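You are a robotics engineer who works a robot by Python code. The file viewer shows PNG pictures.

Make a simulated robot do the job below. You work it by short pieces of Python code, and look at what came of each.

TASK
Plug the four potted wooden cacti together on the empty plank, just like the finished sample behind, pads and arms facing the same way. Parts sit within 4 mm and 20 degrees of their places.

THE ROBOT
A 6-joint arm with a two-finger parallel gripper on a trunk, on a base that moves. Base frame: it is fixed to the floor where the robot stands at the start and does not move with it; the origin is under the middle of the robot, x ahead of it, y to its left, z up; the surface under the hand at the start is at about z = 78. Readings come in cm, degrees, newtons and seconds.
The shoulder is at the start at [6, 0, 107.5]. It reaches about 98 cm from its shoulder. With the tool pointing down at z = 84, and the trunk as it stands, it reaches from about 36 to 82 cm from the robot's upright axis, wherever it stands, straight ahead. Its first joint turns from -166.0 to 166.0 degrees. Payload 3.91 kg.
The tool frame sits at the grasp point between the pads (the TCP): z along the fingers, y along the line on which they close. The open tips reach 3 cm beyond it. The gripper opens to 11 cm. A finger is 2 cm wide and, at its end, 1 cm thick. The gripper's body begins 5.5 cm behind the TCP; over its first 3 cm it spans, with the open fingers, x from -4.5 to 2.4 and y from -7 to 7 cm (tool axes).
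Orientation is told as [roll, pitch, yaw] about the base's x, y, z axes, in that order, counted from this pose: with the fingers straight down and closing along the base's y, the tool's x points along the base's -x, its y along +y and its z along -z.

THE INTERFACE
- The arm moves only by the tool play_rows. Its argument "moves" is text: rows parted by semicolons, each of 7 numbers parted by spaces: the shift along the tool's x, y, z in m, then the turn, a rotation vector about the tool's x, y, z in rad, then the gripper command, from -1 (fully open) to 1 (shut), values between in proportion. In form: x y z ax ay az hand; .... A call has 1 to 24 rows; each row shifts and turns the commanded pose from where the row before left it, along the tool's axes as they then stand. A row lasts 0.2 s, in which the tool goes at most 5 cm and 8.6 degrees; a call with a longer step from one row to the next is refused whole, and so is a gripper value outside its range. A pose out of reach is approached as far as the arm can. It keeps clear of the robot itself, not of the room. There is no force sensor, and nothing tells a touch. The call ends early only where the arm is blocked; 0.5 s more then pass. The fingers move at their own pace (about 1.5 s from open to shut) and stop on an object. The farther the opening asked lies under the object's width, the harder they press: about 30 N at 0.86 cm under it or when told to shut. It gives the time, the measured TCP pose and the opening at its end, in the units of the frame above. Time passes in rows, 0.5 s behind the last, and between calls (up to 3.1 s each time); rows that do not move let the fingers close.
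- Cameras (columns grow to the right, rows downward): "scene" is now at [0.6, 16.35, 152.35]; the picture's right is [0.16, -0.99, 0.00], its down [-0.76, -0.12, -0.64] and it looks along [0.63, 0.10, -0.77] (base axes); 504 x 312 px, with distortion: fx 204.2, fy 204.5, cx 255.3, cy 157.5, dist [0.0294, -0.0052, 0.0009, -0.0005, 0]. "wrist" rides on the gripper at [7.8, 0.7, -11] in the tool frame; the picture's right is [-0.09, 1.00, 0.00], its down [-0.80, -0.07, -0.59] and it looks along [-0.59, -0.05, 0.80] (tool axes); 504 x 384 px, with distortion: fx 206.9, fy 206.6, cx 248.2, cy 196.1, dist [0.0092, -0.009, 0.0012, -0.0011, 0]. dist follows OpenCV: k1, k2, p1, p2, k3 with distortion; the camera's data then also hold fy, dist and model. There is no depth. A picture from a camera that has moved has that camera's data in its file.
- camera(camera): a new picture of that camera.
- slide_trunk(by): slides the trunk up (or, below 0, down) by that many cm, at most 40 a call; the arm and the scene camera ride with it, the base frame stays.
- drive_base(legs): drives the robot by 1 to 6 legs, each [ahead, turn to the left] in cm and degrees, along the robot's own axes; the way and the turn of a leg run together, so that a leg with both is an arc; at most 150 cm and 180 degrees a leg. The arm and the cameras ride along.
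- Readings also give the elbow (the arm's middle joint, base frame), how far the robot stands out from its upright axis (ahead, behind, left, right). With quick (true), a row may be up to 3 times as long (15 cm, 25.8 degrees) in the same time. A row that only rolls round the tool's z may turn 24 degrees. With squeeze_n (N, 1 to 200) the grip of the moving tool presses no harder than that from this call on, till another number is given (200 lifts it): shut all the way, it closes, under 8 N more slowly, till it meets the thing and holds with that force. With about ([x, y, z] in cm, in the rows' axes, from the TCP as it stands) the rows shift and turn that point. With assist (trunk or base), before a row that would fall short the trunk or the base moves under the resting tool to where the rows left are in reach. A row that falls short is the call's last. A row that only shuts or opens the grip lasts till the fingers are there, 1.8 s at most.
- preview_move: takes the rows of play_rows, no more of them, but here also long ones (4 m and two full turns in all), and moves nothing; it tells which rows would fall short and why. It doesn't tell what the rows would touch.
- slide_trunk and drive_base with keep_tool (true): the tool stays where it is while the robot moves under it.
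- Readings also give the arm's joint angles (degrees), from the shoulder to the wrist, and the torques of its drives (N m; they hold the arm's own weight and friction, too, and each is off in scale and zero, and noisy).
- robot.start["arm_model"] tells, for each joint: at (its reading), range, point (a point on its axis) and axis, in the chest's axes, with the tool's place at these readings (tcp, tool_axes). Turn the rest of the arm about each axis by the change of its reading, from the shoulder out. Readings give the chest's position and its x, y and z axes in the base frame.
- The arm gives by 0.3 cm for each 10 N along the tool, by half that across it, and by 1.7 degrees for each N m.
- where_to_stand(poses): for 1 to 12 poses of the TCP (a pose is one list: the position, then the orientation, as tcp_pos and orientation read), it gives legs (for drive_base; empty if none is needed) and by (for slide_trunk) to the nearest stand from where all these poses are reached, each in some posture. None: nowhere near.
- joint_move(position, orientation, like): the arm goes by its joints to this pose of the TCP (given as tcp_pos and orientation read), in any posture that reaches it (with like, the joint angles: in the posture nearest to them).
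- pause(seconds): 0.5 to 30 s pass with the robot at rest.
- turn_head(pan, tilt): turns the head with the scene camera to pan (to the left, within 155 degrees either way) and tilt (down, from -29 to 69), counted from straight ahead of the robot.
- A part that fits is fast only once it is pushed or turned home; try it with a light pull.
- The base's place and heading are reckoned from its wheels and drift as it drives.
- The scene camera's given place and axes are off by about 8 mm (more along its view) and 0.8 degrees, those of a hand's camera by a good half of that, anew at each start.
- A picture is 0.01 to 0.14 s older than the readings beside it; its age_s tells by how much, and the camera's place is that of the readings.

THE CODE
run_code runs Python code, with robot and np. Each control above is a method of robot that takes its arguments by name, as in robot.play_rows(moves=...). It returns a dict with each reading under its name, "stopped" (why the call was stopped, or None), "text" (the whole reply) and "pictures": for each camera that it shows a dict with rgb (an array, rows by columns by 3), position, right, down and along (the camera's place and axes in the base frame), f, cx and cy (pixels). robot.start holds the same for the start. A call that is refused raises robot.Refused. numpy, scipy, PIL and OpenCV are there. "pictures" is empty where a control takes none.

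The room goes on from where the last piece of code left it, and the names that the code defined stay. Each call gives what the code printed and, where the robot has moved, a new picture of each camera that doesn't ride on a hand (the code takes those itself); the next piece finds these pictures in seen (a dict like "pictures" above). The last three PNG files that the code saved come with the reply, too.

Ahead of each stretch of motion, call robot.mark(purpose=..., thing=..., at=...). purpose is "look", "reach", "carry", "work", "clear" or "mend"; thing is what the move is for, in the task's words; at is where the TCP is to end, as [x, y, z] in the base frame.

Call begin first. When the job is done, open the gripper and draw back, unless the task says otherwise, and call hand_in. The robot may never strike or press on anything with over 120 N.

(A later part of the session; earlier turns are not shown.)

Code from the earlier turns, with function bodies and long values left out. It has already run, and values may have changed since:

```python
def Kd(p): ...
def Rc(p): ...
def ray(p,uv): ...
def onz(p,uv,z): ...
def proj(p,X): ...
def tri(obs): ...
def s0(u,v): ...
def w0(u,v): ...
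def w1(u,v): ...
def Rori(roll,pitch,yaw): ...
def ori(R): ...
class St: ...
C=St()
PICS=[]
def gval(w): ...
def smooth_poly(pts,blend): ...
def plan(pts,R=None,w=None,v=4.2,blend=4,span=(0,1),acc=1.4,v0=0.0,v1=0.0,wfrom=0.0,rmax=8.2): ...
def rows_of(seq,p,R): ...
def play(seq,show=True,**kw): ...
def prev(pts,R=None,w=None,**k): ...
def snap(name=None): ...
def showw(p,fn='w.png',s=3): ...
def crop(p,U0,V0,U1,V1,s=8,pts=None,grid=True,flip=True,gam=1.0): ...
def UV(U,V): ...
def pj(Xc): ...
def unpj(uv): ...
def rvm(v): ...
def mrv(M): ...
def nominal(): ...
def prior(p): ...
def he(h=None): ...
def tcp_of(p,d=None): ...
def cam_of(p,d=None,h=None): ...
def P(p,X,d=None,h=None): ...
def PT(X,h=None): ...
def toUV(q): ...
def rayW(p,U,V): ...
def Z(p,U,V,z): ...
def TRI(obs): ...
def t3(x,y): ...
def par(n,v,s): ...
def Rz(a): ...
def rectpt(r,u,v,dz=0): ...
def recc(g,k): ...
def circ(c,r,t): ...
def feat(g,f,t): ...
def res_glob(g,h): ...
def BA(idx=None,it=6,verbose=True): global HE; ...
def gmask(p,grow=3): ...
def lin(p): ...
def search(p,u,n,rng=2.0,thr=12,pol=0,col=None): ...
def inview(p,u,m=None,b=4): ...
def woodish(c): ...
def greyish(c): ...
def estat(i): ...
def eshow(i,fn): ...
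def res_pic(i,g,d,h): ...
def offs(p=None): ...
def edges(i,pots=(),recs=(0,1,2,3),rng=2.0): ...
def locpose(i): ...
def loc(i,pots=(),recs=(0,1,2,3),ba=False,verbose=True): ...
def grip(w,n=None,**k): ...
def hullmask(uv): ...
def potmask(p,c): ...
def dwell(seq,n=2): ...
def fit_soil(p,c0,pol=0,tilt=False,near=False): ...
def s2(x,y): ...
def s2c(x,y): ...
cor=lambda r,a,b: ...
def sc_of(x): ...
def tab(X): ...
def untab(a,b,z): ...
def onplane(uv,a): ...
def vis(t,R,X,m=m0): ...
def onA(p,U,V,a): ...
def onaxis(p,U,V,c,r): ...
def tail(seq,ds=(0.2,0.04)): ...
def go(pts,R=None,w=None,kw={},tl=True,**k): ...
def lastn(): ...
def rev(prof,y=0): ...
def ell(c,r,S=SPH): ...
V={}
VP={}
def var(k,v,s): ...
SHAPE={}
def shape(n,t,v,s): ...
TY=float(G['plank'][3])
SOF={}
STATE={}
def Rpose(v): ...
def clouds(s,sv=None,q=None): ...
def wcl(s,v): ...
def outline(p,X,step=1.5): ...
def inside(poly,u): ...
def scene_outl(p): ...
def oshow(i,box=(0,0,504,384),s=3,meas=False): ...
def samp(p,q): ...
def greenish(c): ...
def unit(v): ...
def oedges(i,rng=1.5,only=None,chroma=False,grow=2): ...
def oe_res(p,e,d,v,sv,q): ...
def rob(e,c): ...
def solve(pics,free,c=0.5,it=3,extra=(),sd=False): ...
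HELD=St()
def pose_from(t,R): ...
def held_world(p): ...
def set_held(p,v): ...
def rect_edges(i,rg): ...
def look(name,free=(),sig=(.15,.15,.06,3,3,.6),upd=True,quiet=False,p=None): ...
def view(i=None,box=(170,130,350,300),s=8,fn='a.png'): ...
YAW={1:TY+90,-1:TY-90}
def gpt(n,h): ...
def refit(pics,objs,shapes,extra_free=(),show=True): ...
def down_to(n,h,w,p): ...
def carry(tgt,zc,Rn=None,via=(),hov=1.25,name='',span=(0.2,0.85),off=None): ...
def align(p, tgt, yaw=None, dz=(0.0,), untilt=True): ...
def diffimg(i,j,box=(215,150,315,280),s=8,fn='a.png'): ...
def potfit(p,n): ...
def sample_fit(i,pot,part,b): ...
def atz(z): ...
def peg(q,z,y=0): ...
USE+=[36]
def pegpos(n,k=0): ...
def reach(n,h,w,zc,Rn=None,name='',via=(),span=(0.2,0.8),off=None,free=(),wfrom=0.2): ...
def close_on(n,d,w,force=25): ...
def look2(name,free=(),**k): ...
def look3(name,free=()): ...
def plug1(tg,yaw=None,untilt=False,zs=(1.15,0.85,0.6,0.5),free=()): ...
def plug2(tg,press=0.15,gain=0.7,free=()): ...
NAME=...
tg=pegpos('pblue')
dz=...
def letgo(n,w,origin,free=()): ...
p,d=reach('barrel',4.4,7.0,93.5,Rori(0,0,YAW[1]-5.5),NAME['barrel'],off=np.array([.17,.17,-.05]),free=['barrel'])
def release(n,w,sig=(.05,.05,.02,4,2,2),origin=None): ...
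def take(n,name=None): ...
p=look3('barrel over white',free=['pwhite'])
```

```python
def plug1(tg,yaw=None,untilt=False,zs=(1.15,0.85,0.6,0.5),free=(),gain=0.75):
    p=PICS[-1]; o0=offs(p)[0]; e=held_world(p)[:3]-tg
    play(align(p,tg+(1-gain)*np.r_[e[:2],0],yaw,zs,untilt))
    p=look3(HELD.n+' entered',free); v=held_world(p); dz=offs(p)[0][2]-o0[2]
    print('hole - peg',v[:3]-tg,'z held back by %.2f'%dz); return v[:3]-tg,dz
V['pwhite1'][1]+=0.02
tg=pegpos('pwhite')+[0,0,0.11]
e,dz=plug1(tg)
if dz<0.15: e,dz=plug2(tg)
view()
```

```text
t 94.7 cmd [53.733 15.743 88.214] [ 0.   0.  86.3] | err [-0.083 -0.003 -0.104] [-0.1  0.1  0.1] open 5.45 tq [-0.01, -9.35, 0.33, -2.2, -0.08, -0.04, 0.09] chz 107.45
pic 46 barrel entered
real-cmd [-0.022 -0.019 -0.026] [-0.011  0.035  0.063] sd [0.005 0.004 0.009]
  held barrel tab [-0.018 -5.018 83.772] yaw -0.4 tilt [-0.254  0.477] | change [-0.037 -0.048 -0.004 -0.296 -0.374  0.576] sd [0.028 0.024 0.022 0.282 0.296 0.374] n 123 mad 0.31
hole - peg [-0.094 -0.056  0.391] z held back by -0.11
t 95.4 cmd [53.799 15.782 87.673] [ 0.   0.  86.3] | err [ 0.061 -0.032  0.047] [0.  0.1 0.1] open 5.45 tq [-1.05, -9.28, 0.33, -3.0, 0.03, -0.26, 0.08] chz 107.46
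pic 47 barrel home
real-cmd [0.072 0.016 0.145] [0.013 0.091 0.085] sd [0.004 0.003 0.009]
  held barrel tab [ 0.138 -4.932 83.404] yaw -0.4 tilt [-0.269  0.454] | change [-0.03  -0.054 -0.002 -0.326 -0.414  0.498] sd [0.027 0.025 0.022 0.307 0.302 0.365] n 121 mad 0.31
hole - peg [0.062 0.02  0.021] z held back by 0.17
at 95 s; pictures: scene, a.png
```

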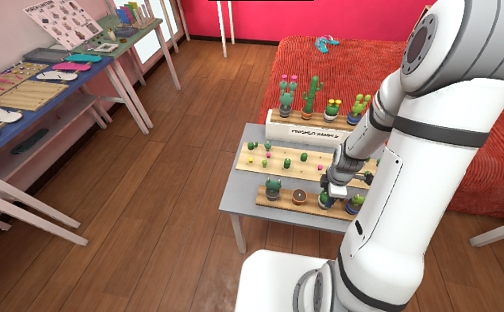

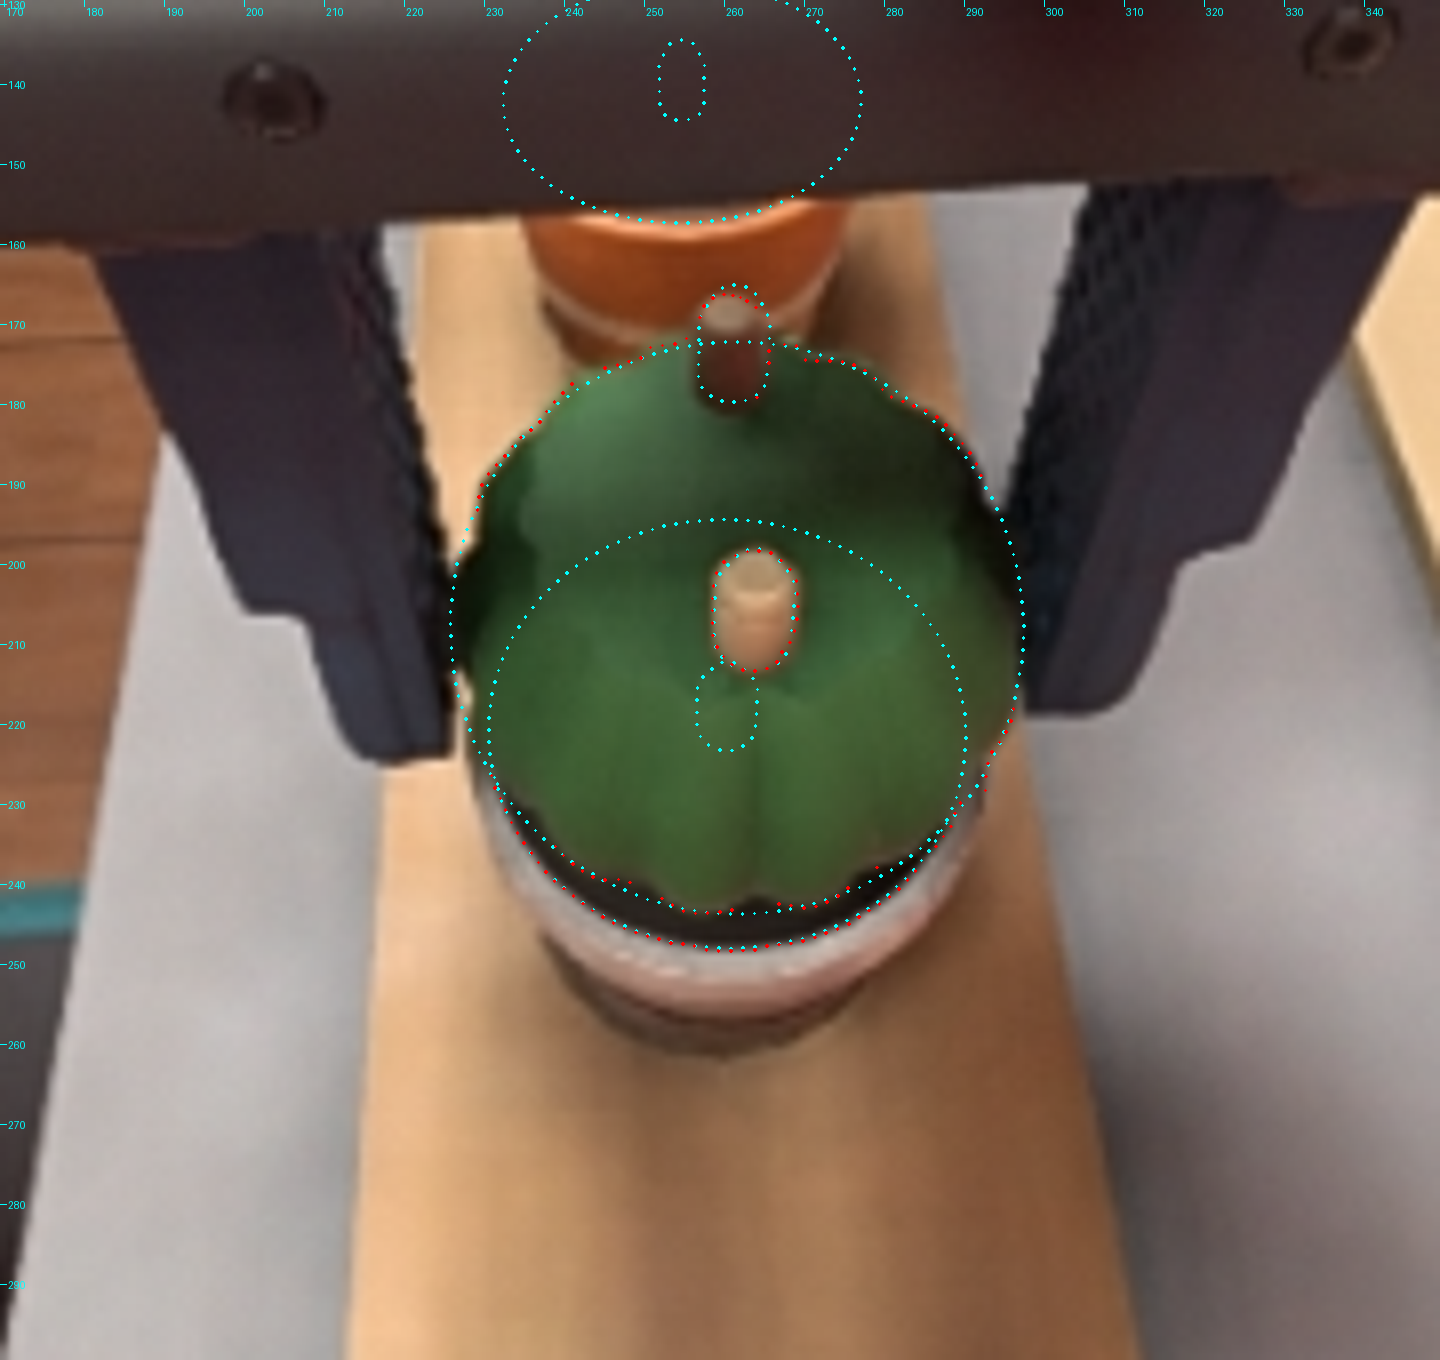

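```python
letgo('barrel',6.8,pegpos('pwhite')+[0,0,.11],['pwhite']); view(fn='a.png')
p,d=reach('tall',4.4,4.3,91.5,Rori(0,0,YAW[1]),NAME['tall'],off=np.array([.1,.12,-.08]),free=['tall']); view(fn='b.png')
```

```text
t 96.2 cmd [53.799 15.782 87.673] [ 0.   0.  86.3] | err [ 0.061  0.058 -0.013] [0.  0.2 0.1] open 6.82 tq [0.51, -9.33, 0.48, -1.85, 0.05, -0.03, 0.07] chz 107.45
pic 48 barrel released
real-cmd [0.095 0.038 0.012] [-0.11   0.181  0.096] sd [0.004 0.003 0.009]
  barrel tab [ 0.122 -4.934 83.379] yaw -0.2 tilt [-0.147  0.697] sd [0.022 0.025 0.018]
  pwhite tab [ 0.109 -4.933 78.833] yaw 5.4 tilt [0. 0.] sd [0.015 0.017 0.04 ]
t 99.2 cmd [71.272 29.671 83.169] [ 0.   0.  84.6] | err [ 0.178 -0.021 -0.109] [-0.1  0.4 -0.2] open 4.33 tq [0.67, -15.38, 0.16, -3.59, -0.05, -0.05, 0.14] chz 107.45
pic 49 at tall
real-cmd [ 0.174  0.038 -0.094] [-0.115 -0.178 -0.085] sd [0.006 0.008 0.006]
  tall tab [16.191 10.782 78.69 ] yaw 0.0 tilt [0. 0.] sd [0.009 0.019 0.019]
to go [-0.128  0.09   0.015]
at 99 s; pictures: scene, a.png, b.png
```

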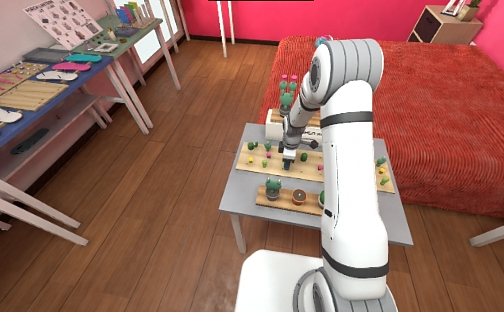

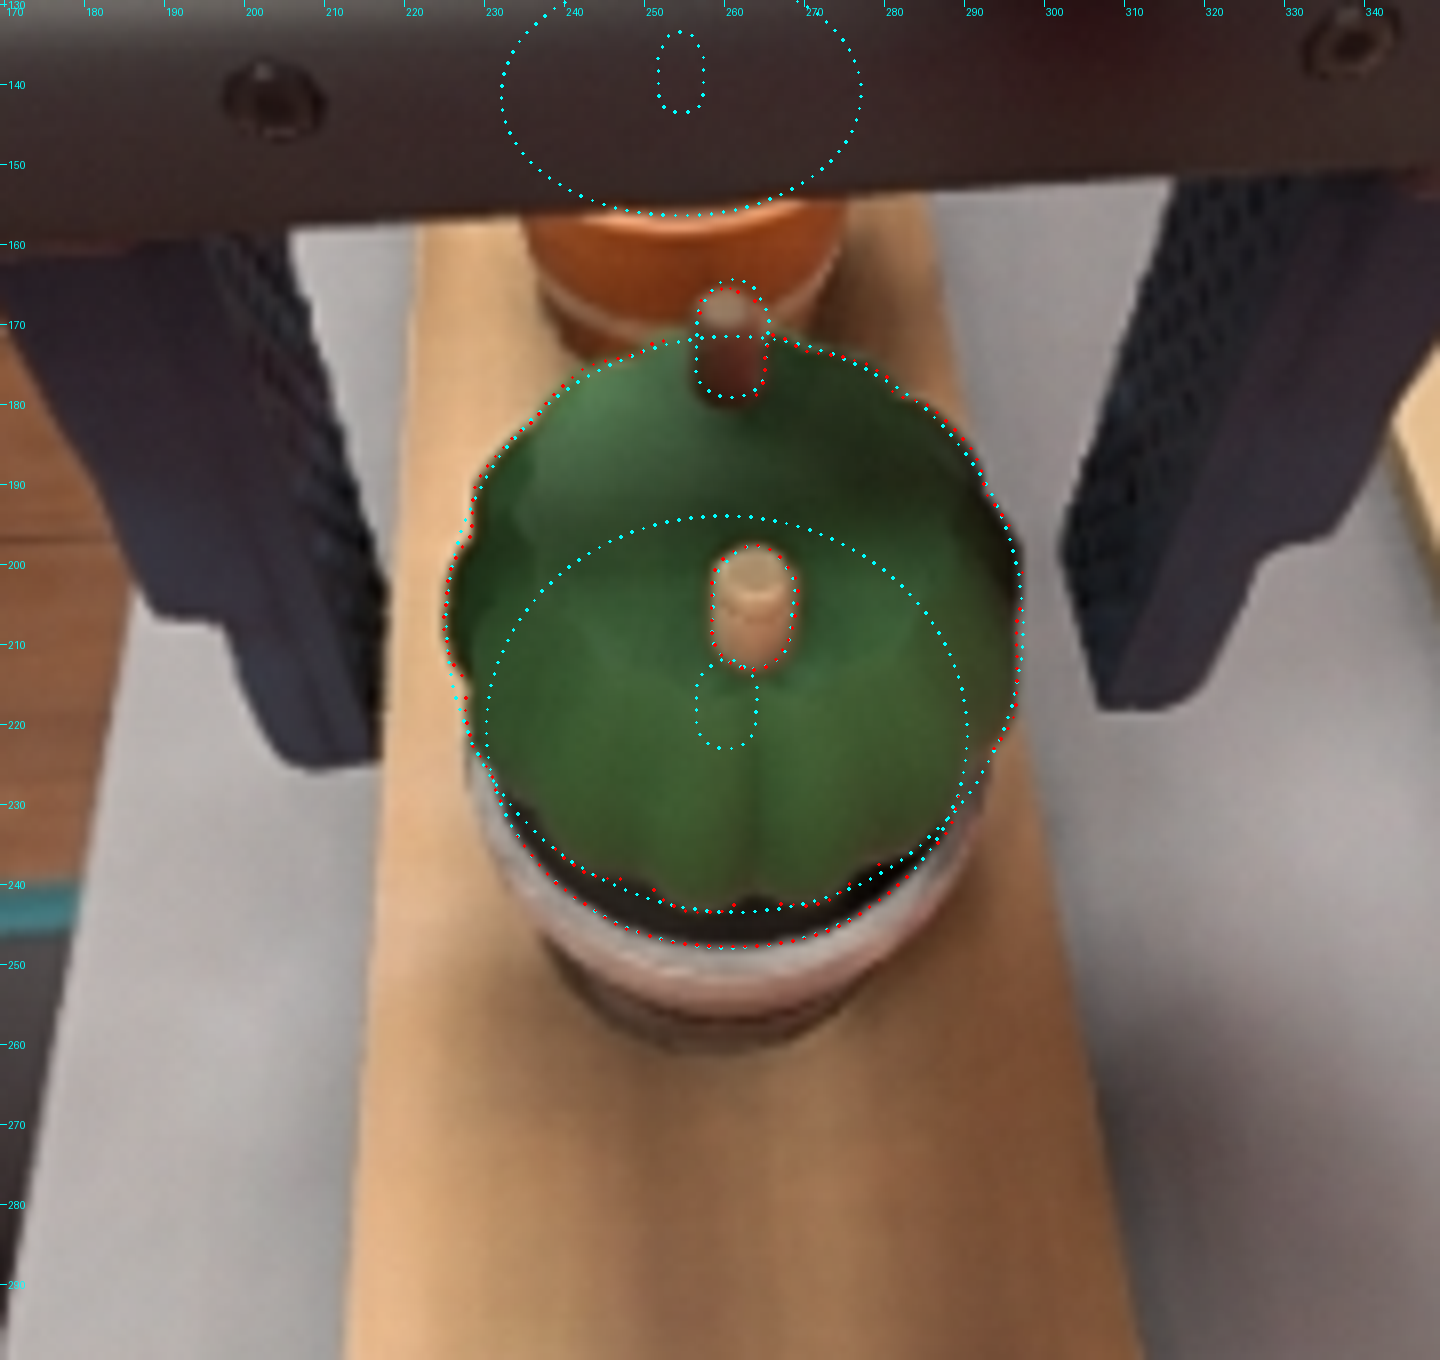

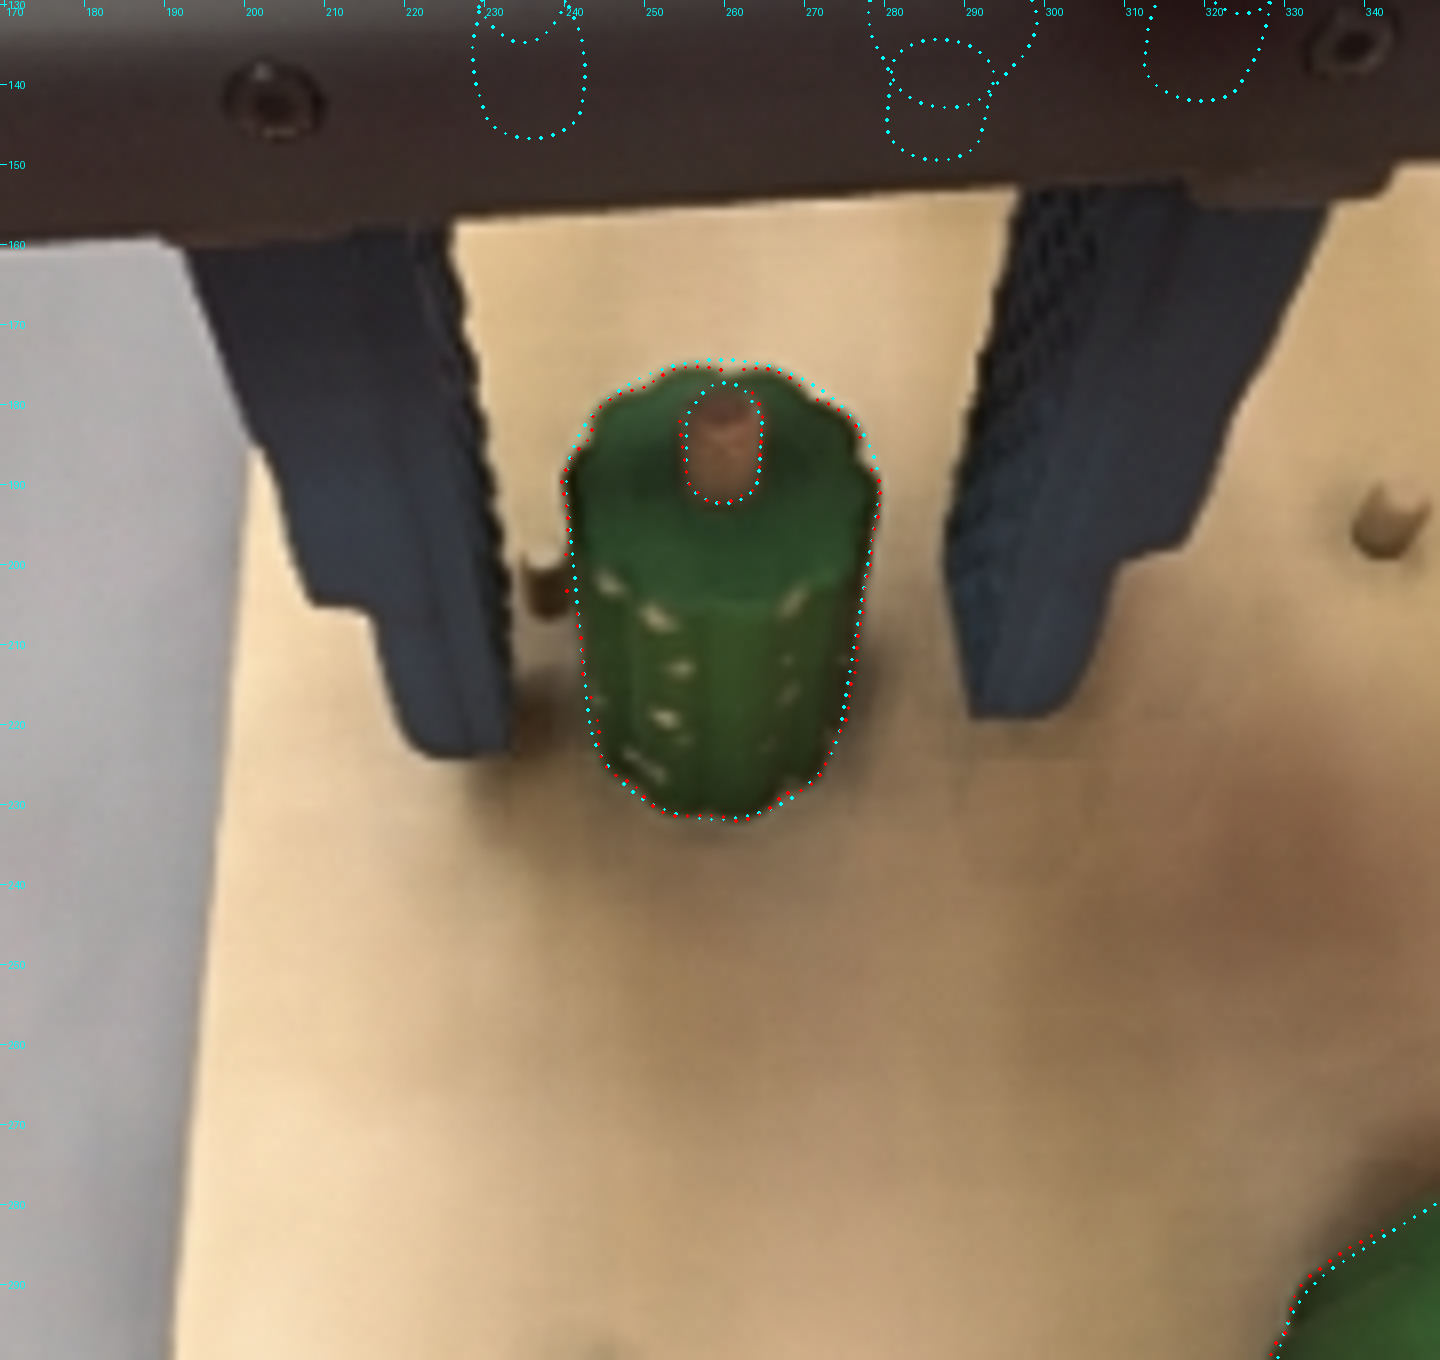

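```python
USE.append(49); refit(USE,['tall0','barrel1','pwhite1','porange1'],['tall'],[('c',49)])
p=close_on('tall',d*[.7,.7,0],3.5); view(fn='a.png')
carry(pegpos('porange'),86.0,name=NAME['tall'],hov=1.45,off=np.array([.1,.05,-.05]))
p=look3('tall over orange',free=['porange']); view(fn='b.png')
print('hole - peg',held_world(p)[:3]-pegpos('porange'),HELD.t)
```

```text
tall0 [16.223 10.78  78.711  0.     0.     0.   ] [0.005 0.004 0.01  0.01  0.01  0.01 ]
barrel1 [ 0.12  -4.926 83.382 -0.25  -0.055  0.707] [0.021 0.025 0.018 0.269 0.302 0.298]
pwhite1 [ 0.114 -4.887 78.83   5.435  0.     0.   ] [0.004 0.005 0.004 0.01  0.01  0.01 ]
porange1 [ 0.08   4.928 78.82   5.435  0.     0.   ] [0.003 0.005 0.006 0.01  0.01  0.01 ]
s_tall [1.359 4.25 ] [0.004 0.014]
t 100.3 cmd [71.182 29.734 83.169] [ 0.   0.  84.6] | err [ 0.128 -0.034 -0.039] [ 0.   0.4 -0.2] open 2.65 tq [0.09, -14.85, 0.51, -3.19, 0.08, -0.01, 0.05] chz 107.46
pic 50 tall gripped
in hand before [0.003 0.006 4.403]
real-cmd [ 0.099  0.079 -0.054] [-0.134 -0.123 -0.077] sd [0.006 0.008 0.006]
  held tall tab [16.173 10.766 78.707] yaw -0.0 tilt [-0.119  0.189] | change [-0.052 -0.008 -0.004  0.    -0.12   0.189] sd [0.019 0.018 0.015 0.01  0.322 0.259] n 70 mad 0.30
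in hand [0.016 0.056 4.407]
t 103.0 cmd [54.617 25.465 89.173] [ 0.   0.  84.6] | err [ 0.173  0.125 -0.043] [-0.1  0.4 -0.2] open 2.64 tq [0.05, -9.2, 0.55, -2.46, 0.14, 0.07, 0.07] chz 107.45
pic 51 tall over orange
real-cmd [ 0.246  0.104 -0.026] [-0.214  0.146 -0.098] sd [0.007 0.006 0.01 ]
  porange tab [ 0.091  4.905 78.836] yaw 5.4 tilt [0. 0.] sd [0.013 0.016 0.038]
  held tall tab [ 0.194  4.964 84.733] yaw -0.0 tilt [-0.668  0.798] | change [-0.018 -0.012 -0.007  0.    -0.469  0.34 ] sd [0.023 0.029 0.024 0.01  0.439 0.302] n 48 mad 0.32
hole - peg [0.126 0.061 1.459] [0.016 0.056 4.407]
at 103 s; pictures: scene, a.png, b.png
```

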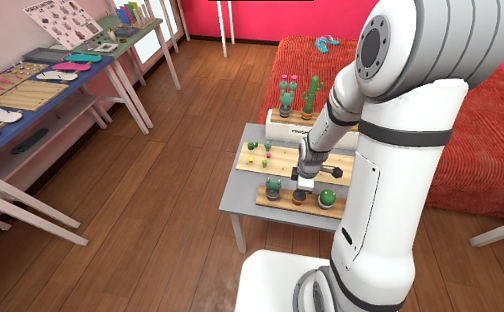

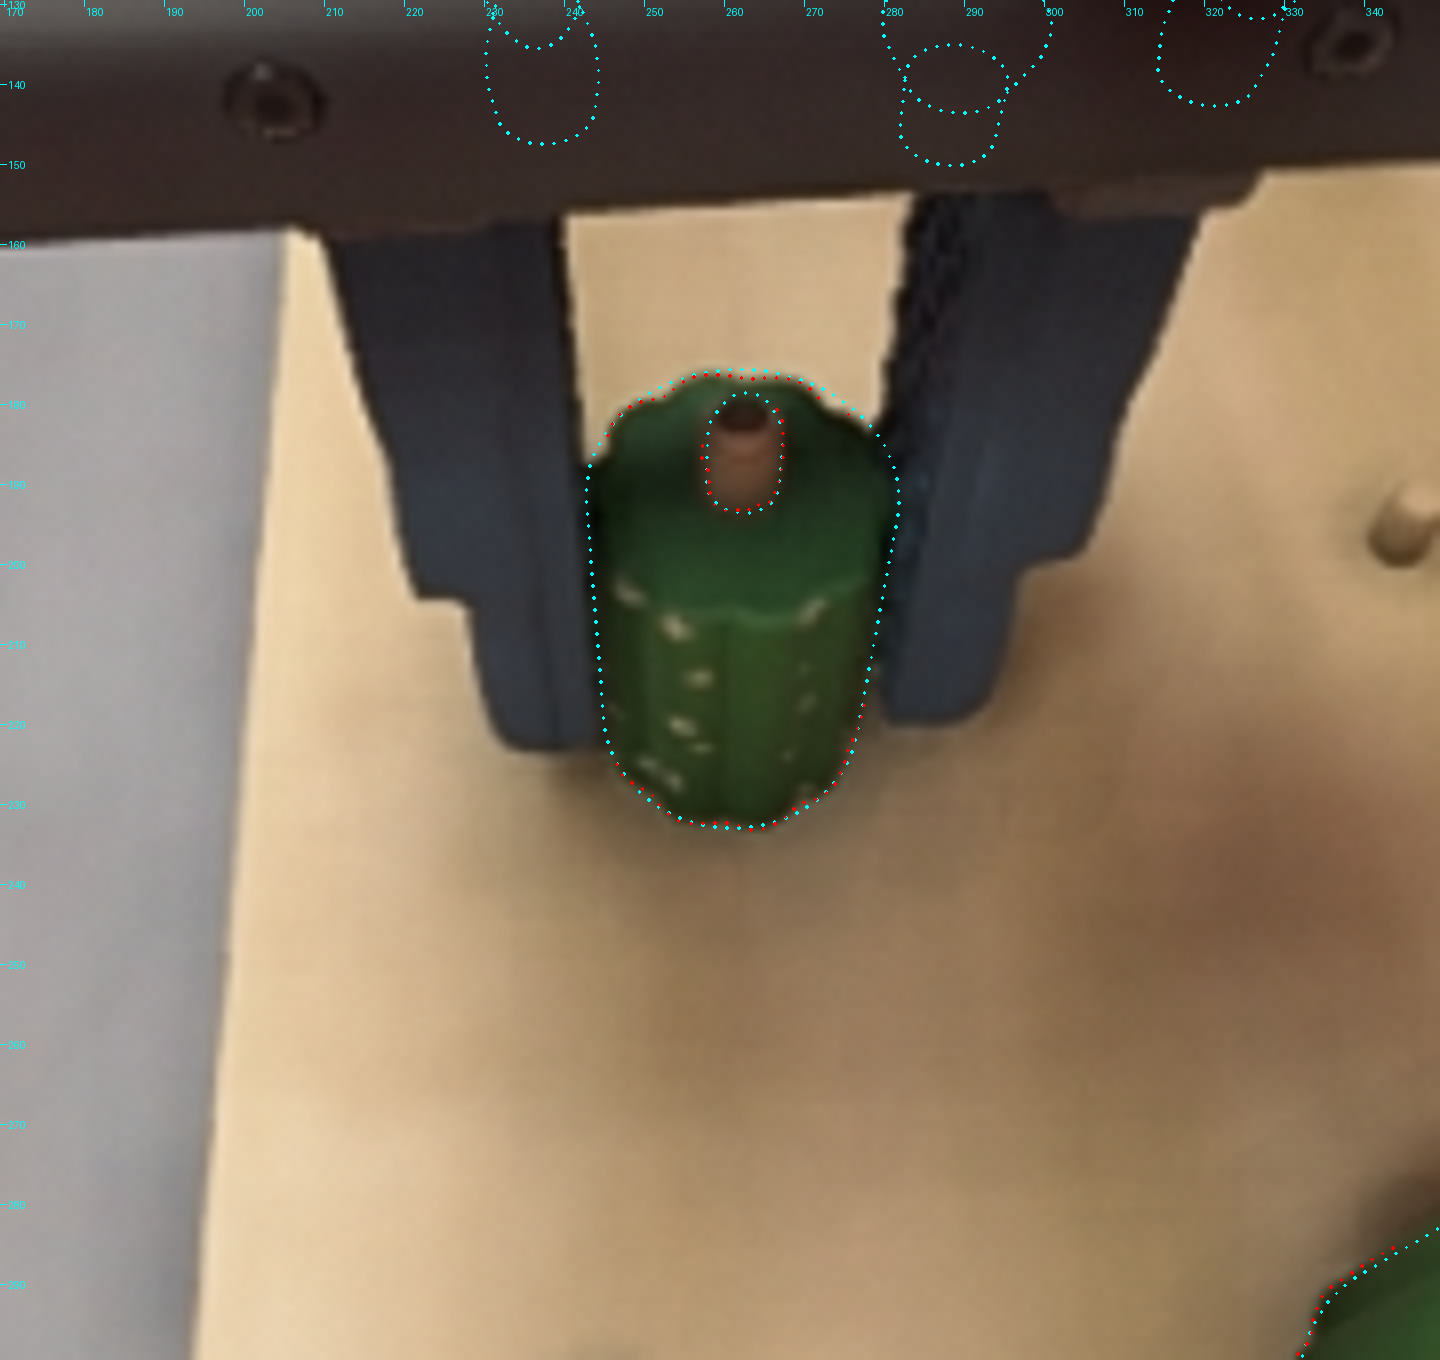

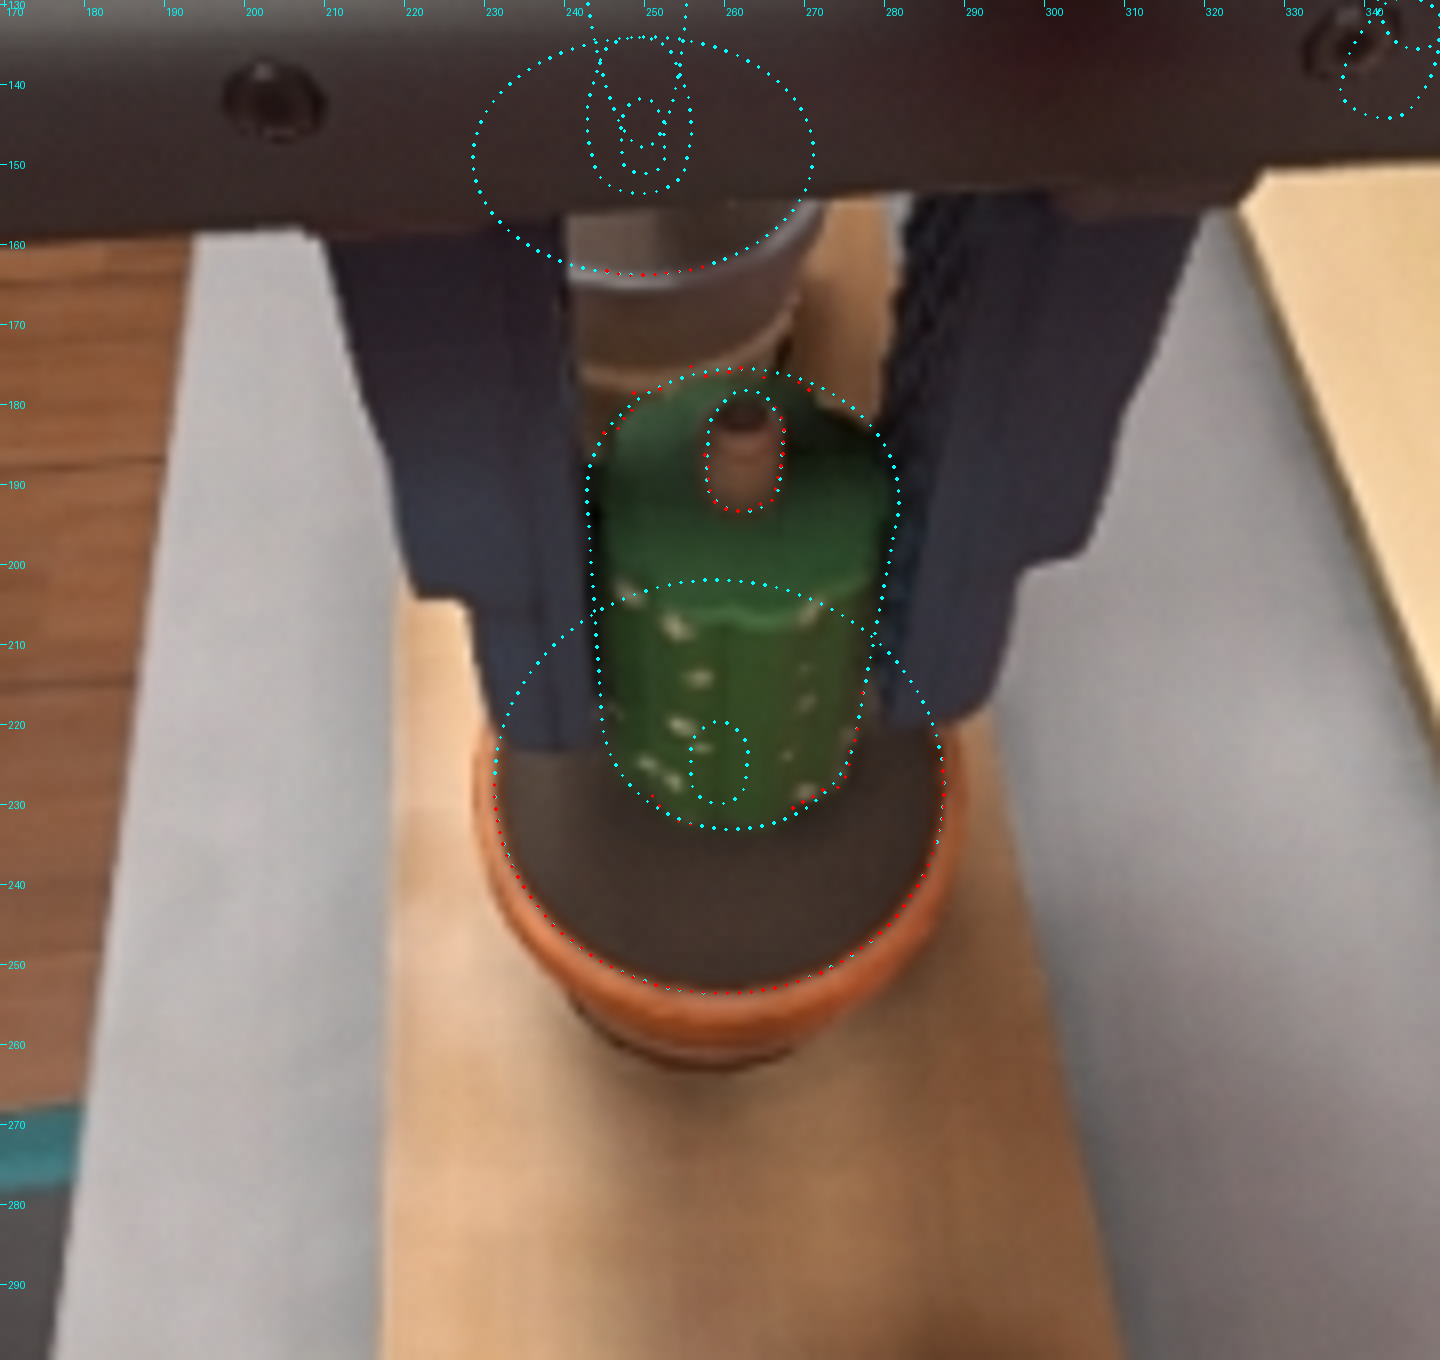

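```python
tg=pegpos('porange')+[0,0,0.05]
e,dz=plug1(tg)
if dz<0.15: e,dz=plug2(tg)
view()
```

```text
t 104.0 cmd [54.523 25.419 88.264] [ 0.   0.  84.6] | err [ 0.107  0.151 -0.104] [-0.1  0.4 -0.2] open 2.64 tq [-0.73, -8.91, -0.2, -2.81, -0.1, 0.07, 0.14] chz 107.45
pic 52 tall entered
real-cmd [0.134 0.115 0.019] [-0.148  0.146 -0.115] sd [0.006 0.006 0.012]
  held tall tab [ 0.002  4.882 83.859] yaw -0.0 tilt [-1.179  0.814] | change [-0.01  -0.046 -0.017  0.    -1.047  0.356] sd [0.023 0.04  0.024 0.01  0.584 0.304] n 44 mad 0.27
hole - peg [-0.08   0.031  0.545] z held back by 0.05
t 104.9 cmd [54.579 25.397 87.569] [ 0.   0.  84.6] | err [0.091 0.043 0.101] [ 0.1  0.1 -0.2] open 2.64 tq [1.08, -7.64, 0.2, -1.89, -0.13, -0.02, 0.05] chz 107.47
pic 53 tall home
real-cmd [0.108 0.099 0.177] [ 0.006  0.183 -0.111] sd [0.006 0.005 0.011]
  held tall tab [ 0.021  4.826 83.322] yaw -0.0 tilt [-1.269  1.008] | change [-0.024 -0.077 -0.017  0.    -1.29   0.513] sd [0.028 0.045 0.024 0.01  0.659 0.363] n 42 mad 0.29
hole - peg [-0.053  0.005  0.008] z held back by 0.16
at 105 s; pictures: scene, a.png
```

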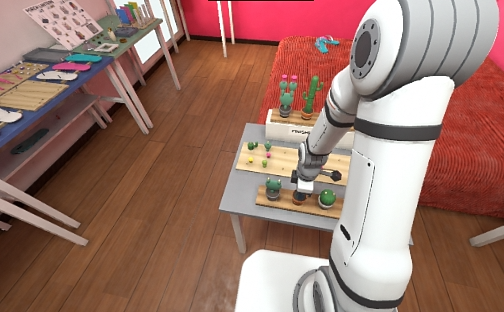

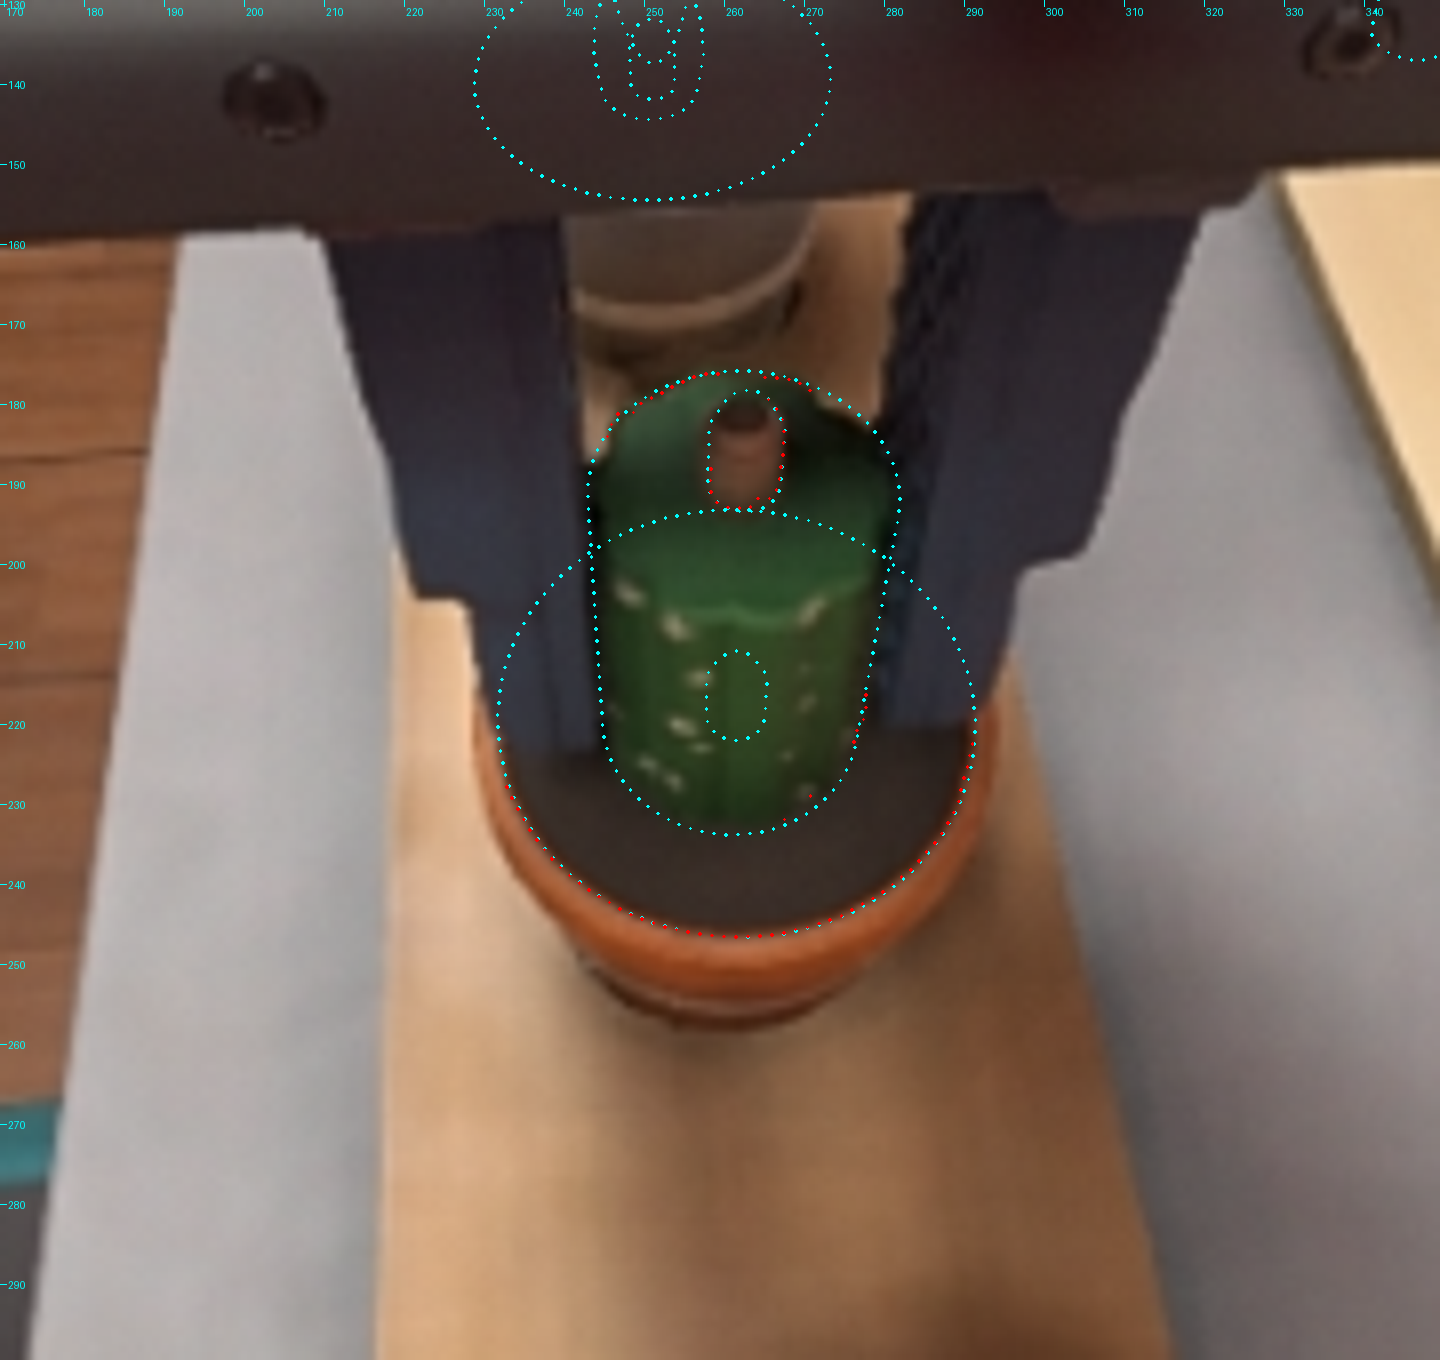

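```python
letgo('tall',4.3,pegpos('porange')+[0,0,.05],['porange'])
p,d=reach('armB',3.55,4.3,92,Rori(0,0,YAW[1]),NAME['armB'],off=np.array([.12,.08,0]),free=['armB']); view(fn='a.png')
USE.append(lastn()); refit(USE,['armB0','tall1'],['armB'],[('c',lastn())]); print(V['s_armA']); view(fn='b.png')
```

```text
t 105.7 cmd [54.579 25.397 87.569] [ 0.   0.  84.6] | err [ 0.111  0.003 -0.109] [ 0.1  0.1 -0.2] open 4.34 tq [-0.34, -10.15, 0.26, -2.22, -0.11, -0.12, 0.15] chz 107.45
pic 54 tall released
real-cmd [ 0.112 -0.006 -0.043] [ 0.021  0.2   -0.146] sd [0.006 0.006 0.011]
  tall tab [ 0.051  4.884 83.327] yaw -0.0 tilt [-1.31   0.216] sd [0.026 0.029 0.019]
  porange tab [ 0.064  4.927 78.835] yaw 5.4 tilt [0. 0.] sd [0.014 0.017 0.039]
t 109.5 cmd [75.997 -2.139 82.223] [ 0.   0.  84.6] | err [ 0.183  0.199 -0.143] [ 0.1  0.1 -0.2] open 4.34 tq [0.09, -17.02, 0.87, -4.76, -0.1, 0.16, 0.02] chz 107.45
pic 55 at armB
real-cmd [ 0.214  0.164 -0.084] [-0.089  0.111 -0.144] sd [0.003 0.004 0.009]
  armB tab [ 24.028 -20.512  78.668] yaw -1.1 tilt [0. 0.] sd [0.01  0.02  0.019]
to go [-0.056 -0.121  0.079]
armB0 [ 24.006 -20.493  78.672  -0.601   0.      0.   ] [0.005 0.004 0.017 0.207 0.01  0.01 ]
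tall1 [ 0.041  4.881 83.342 -0.034 -1.288  0.35 ] [0.02  0.025 0.018 0.01  0.457 0.302]
s_armB [1.351 3.016 2.904 4.405 0.608] [0.005 0.021 0.006 0.023 0.005]
[1.342 3.024 2.916 4.411 0.602]
at 110 s; pictures: scene, a.png, b.png
```

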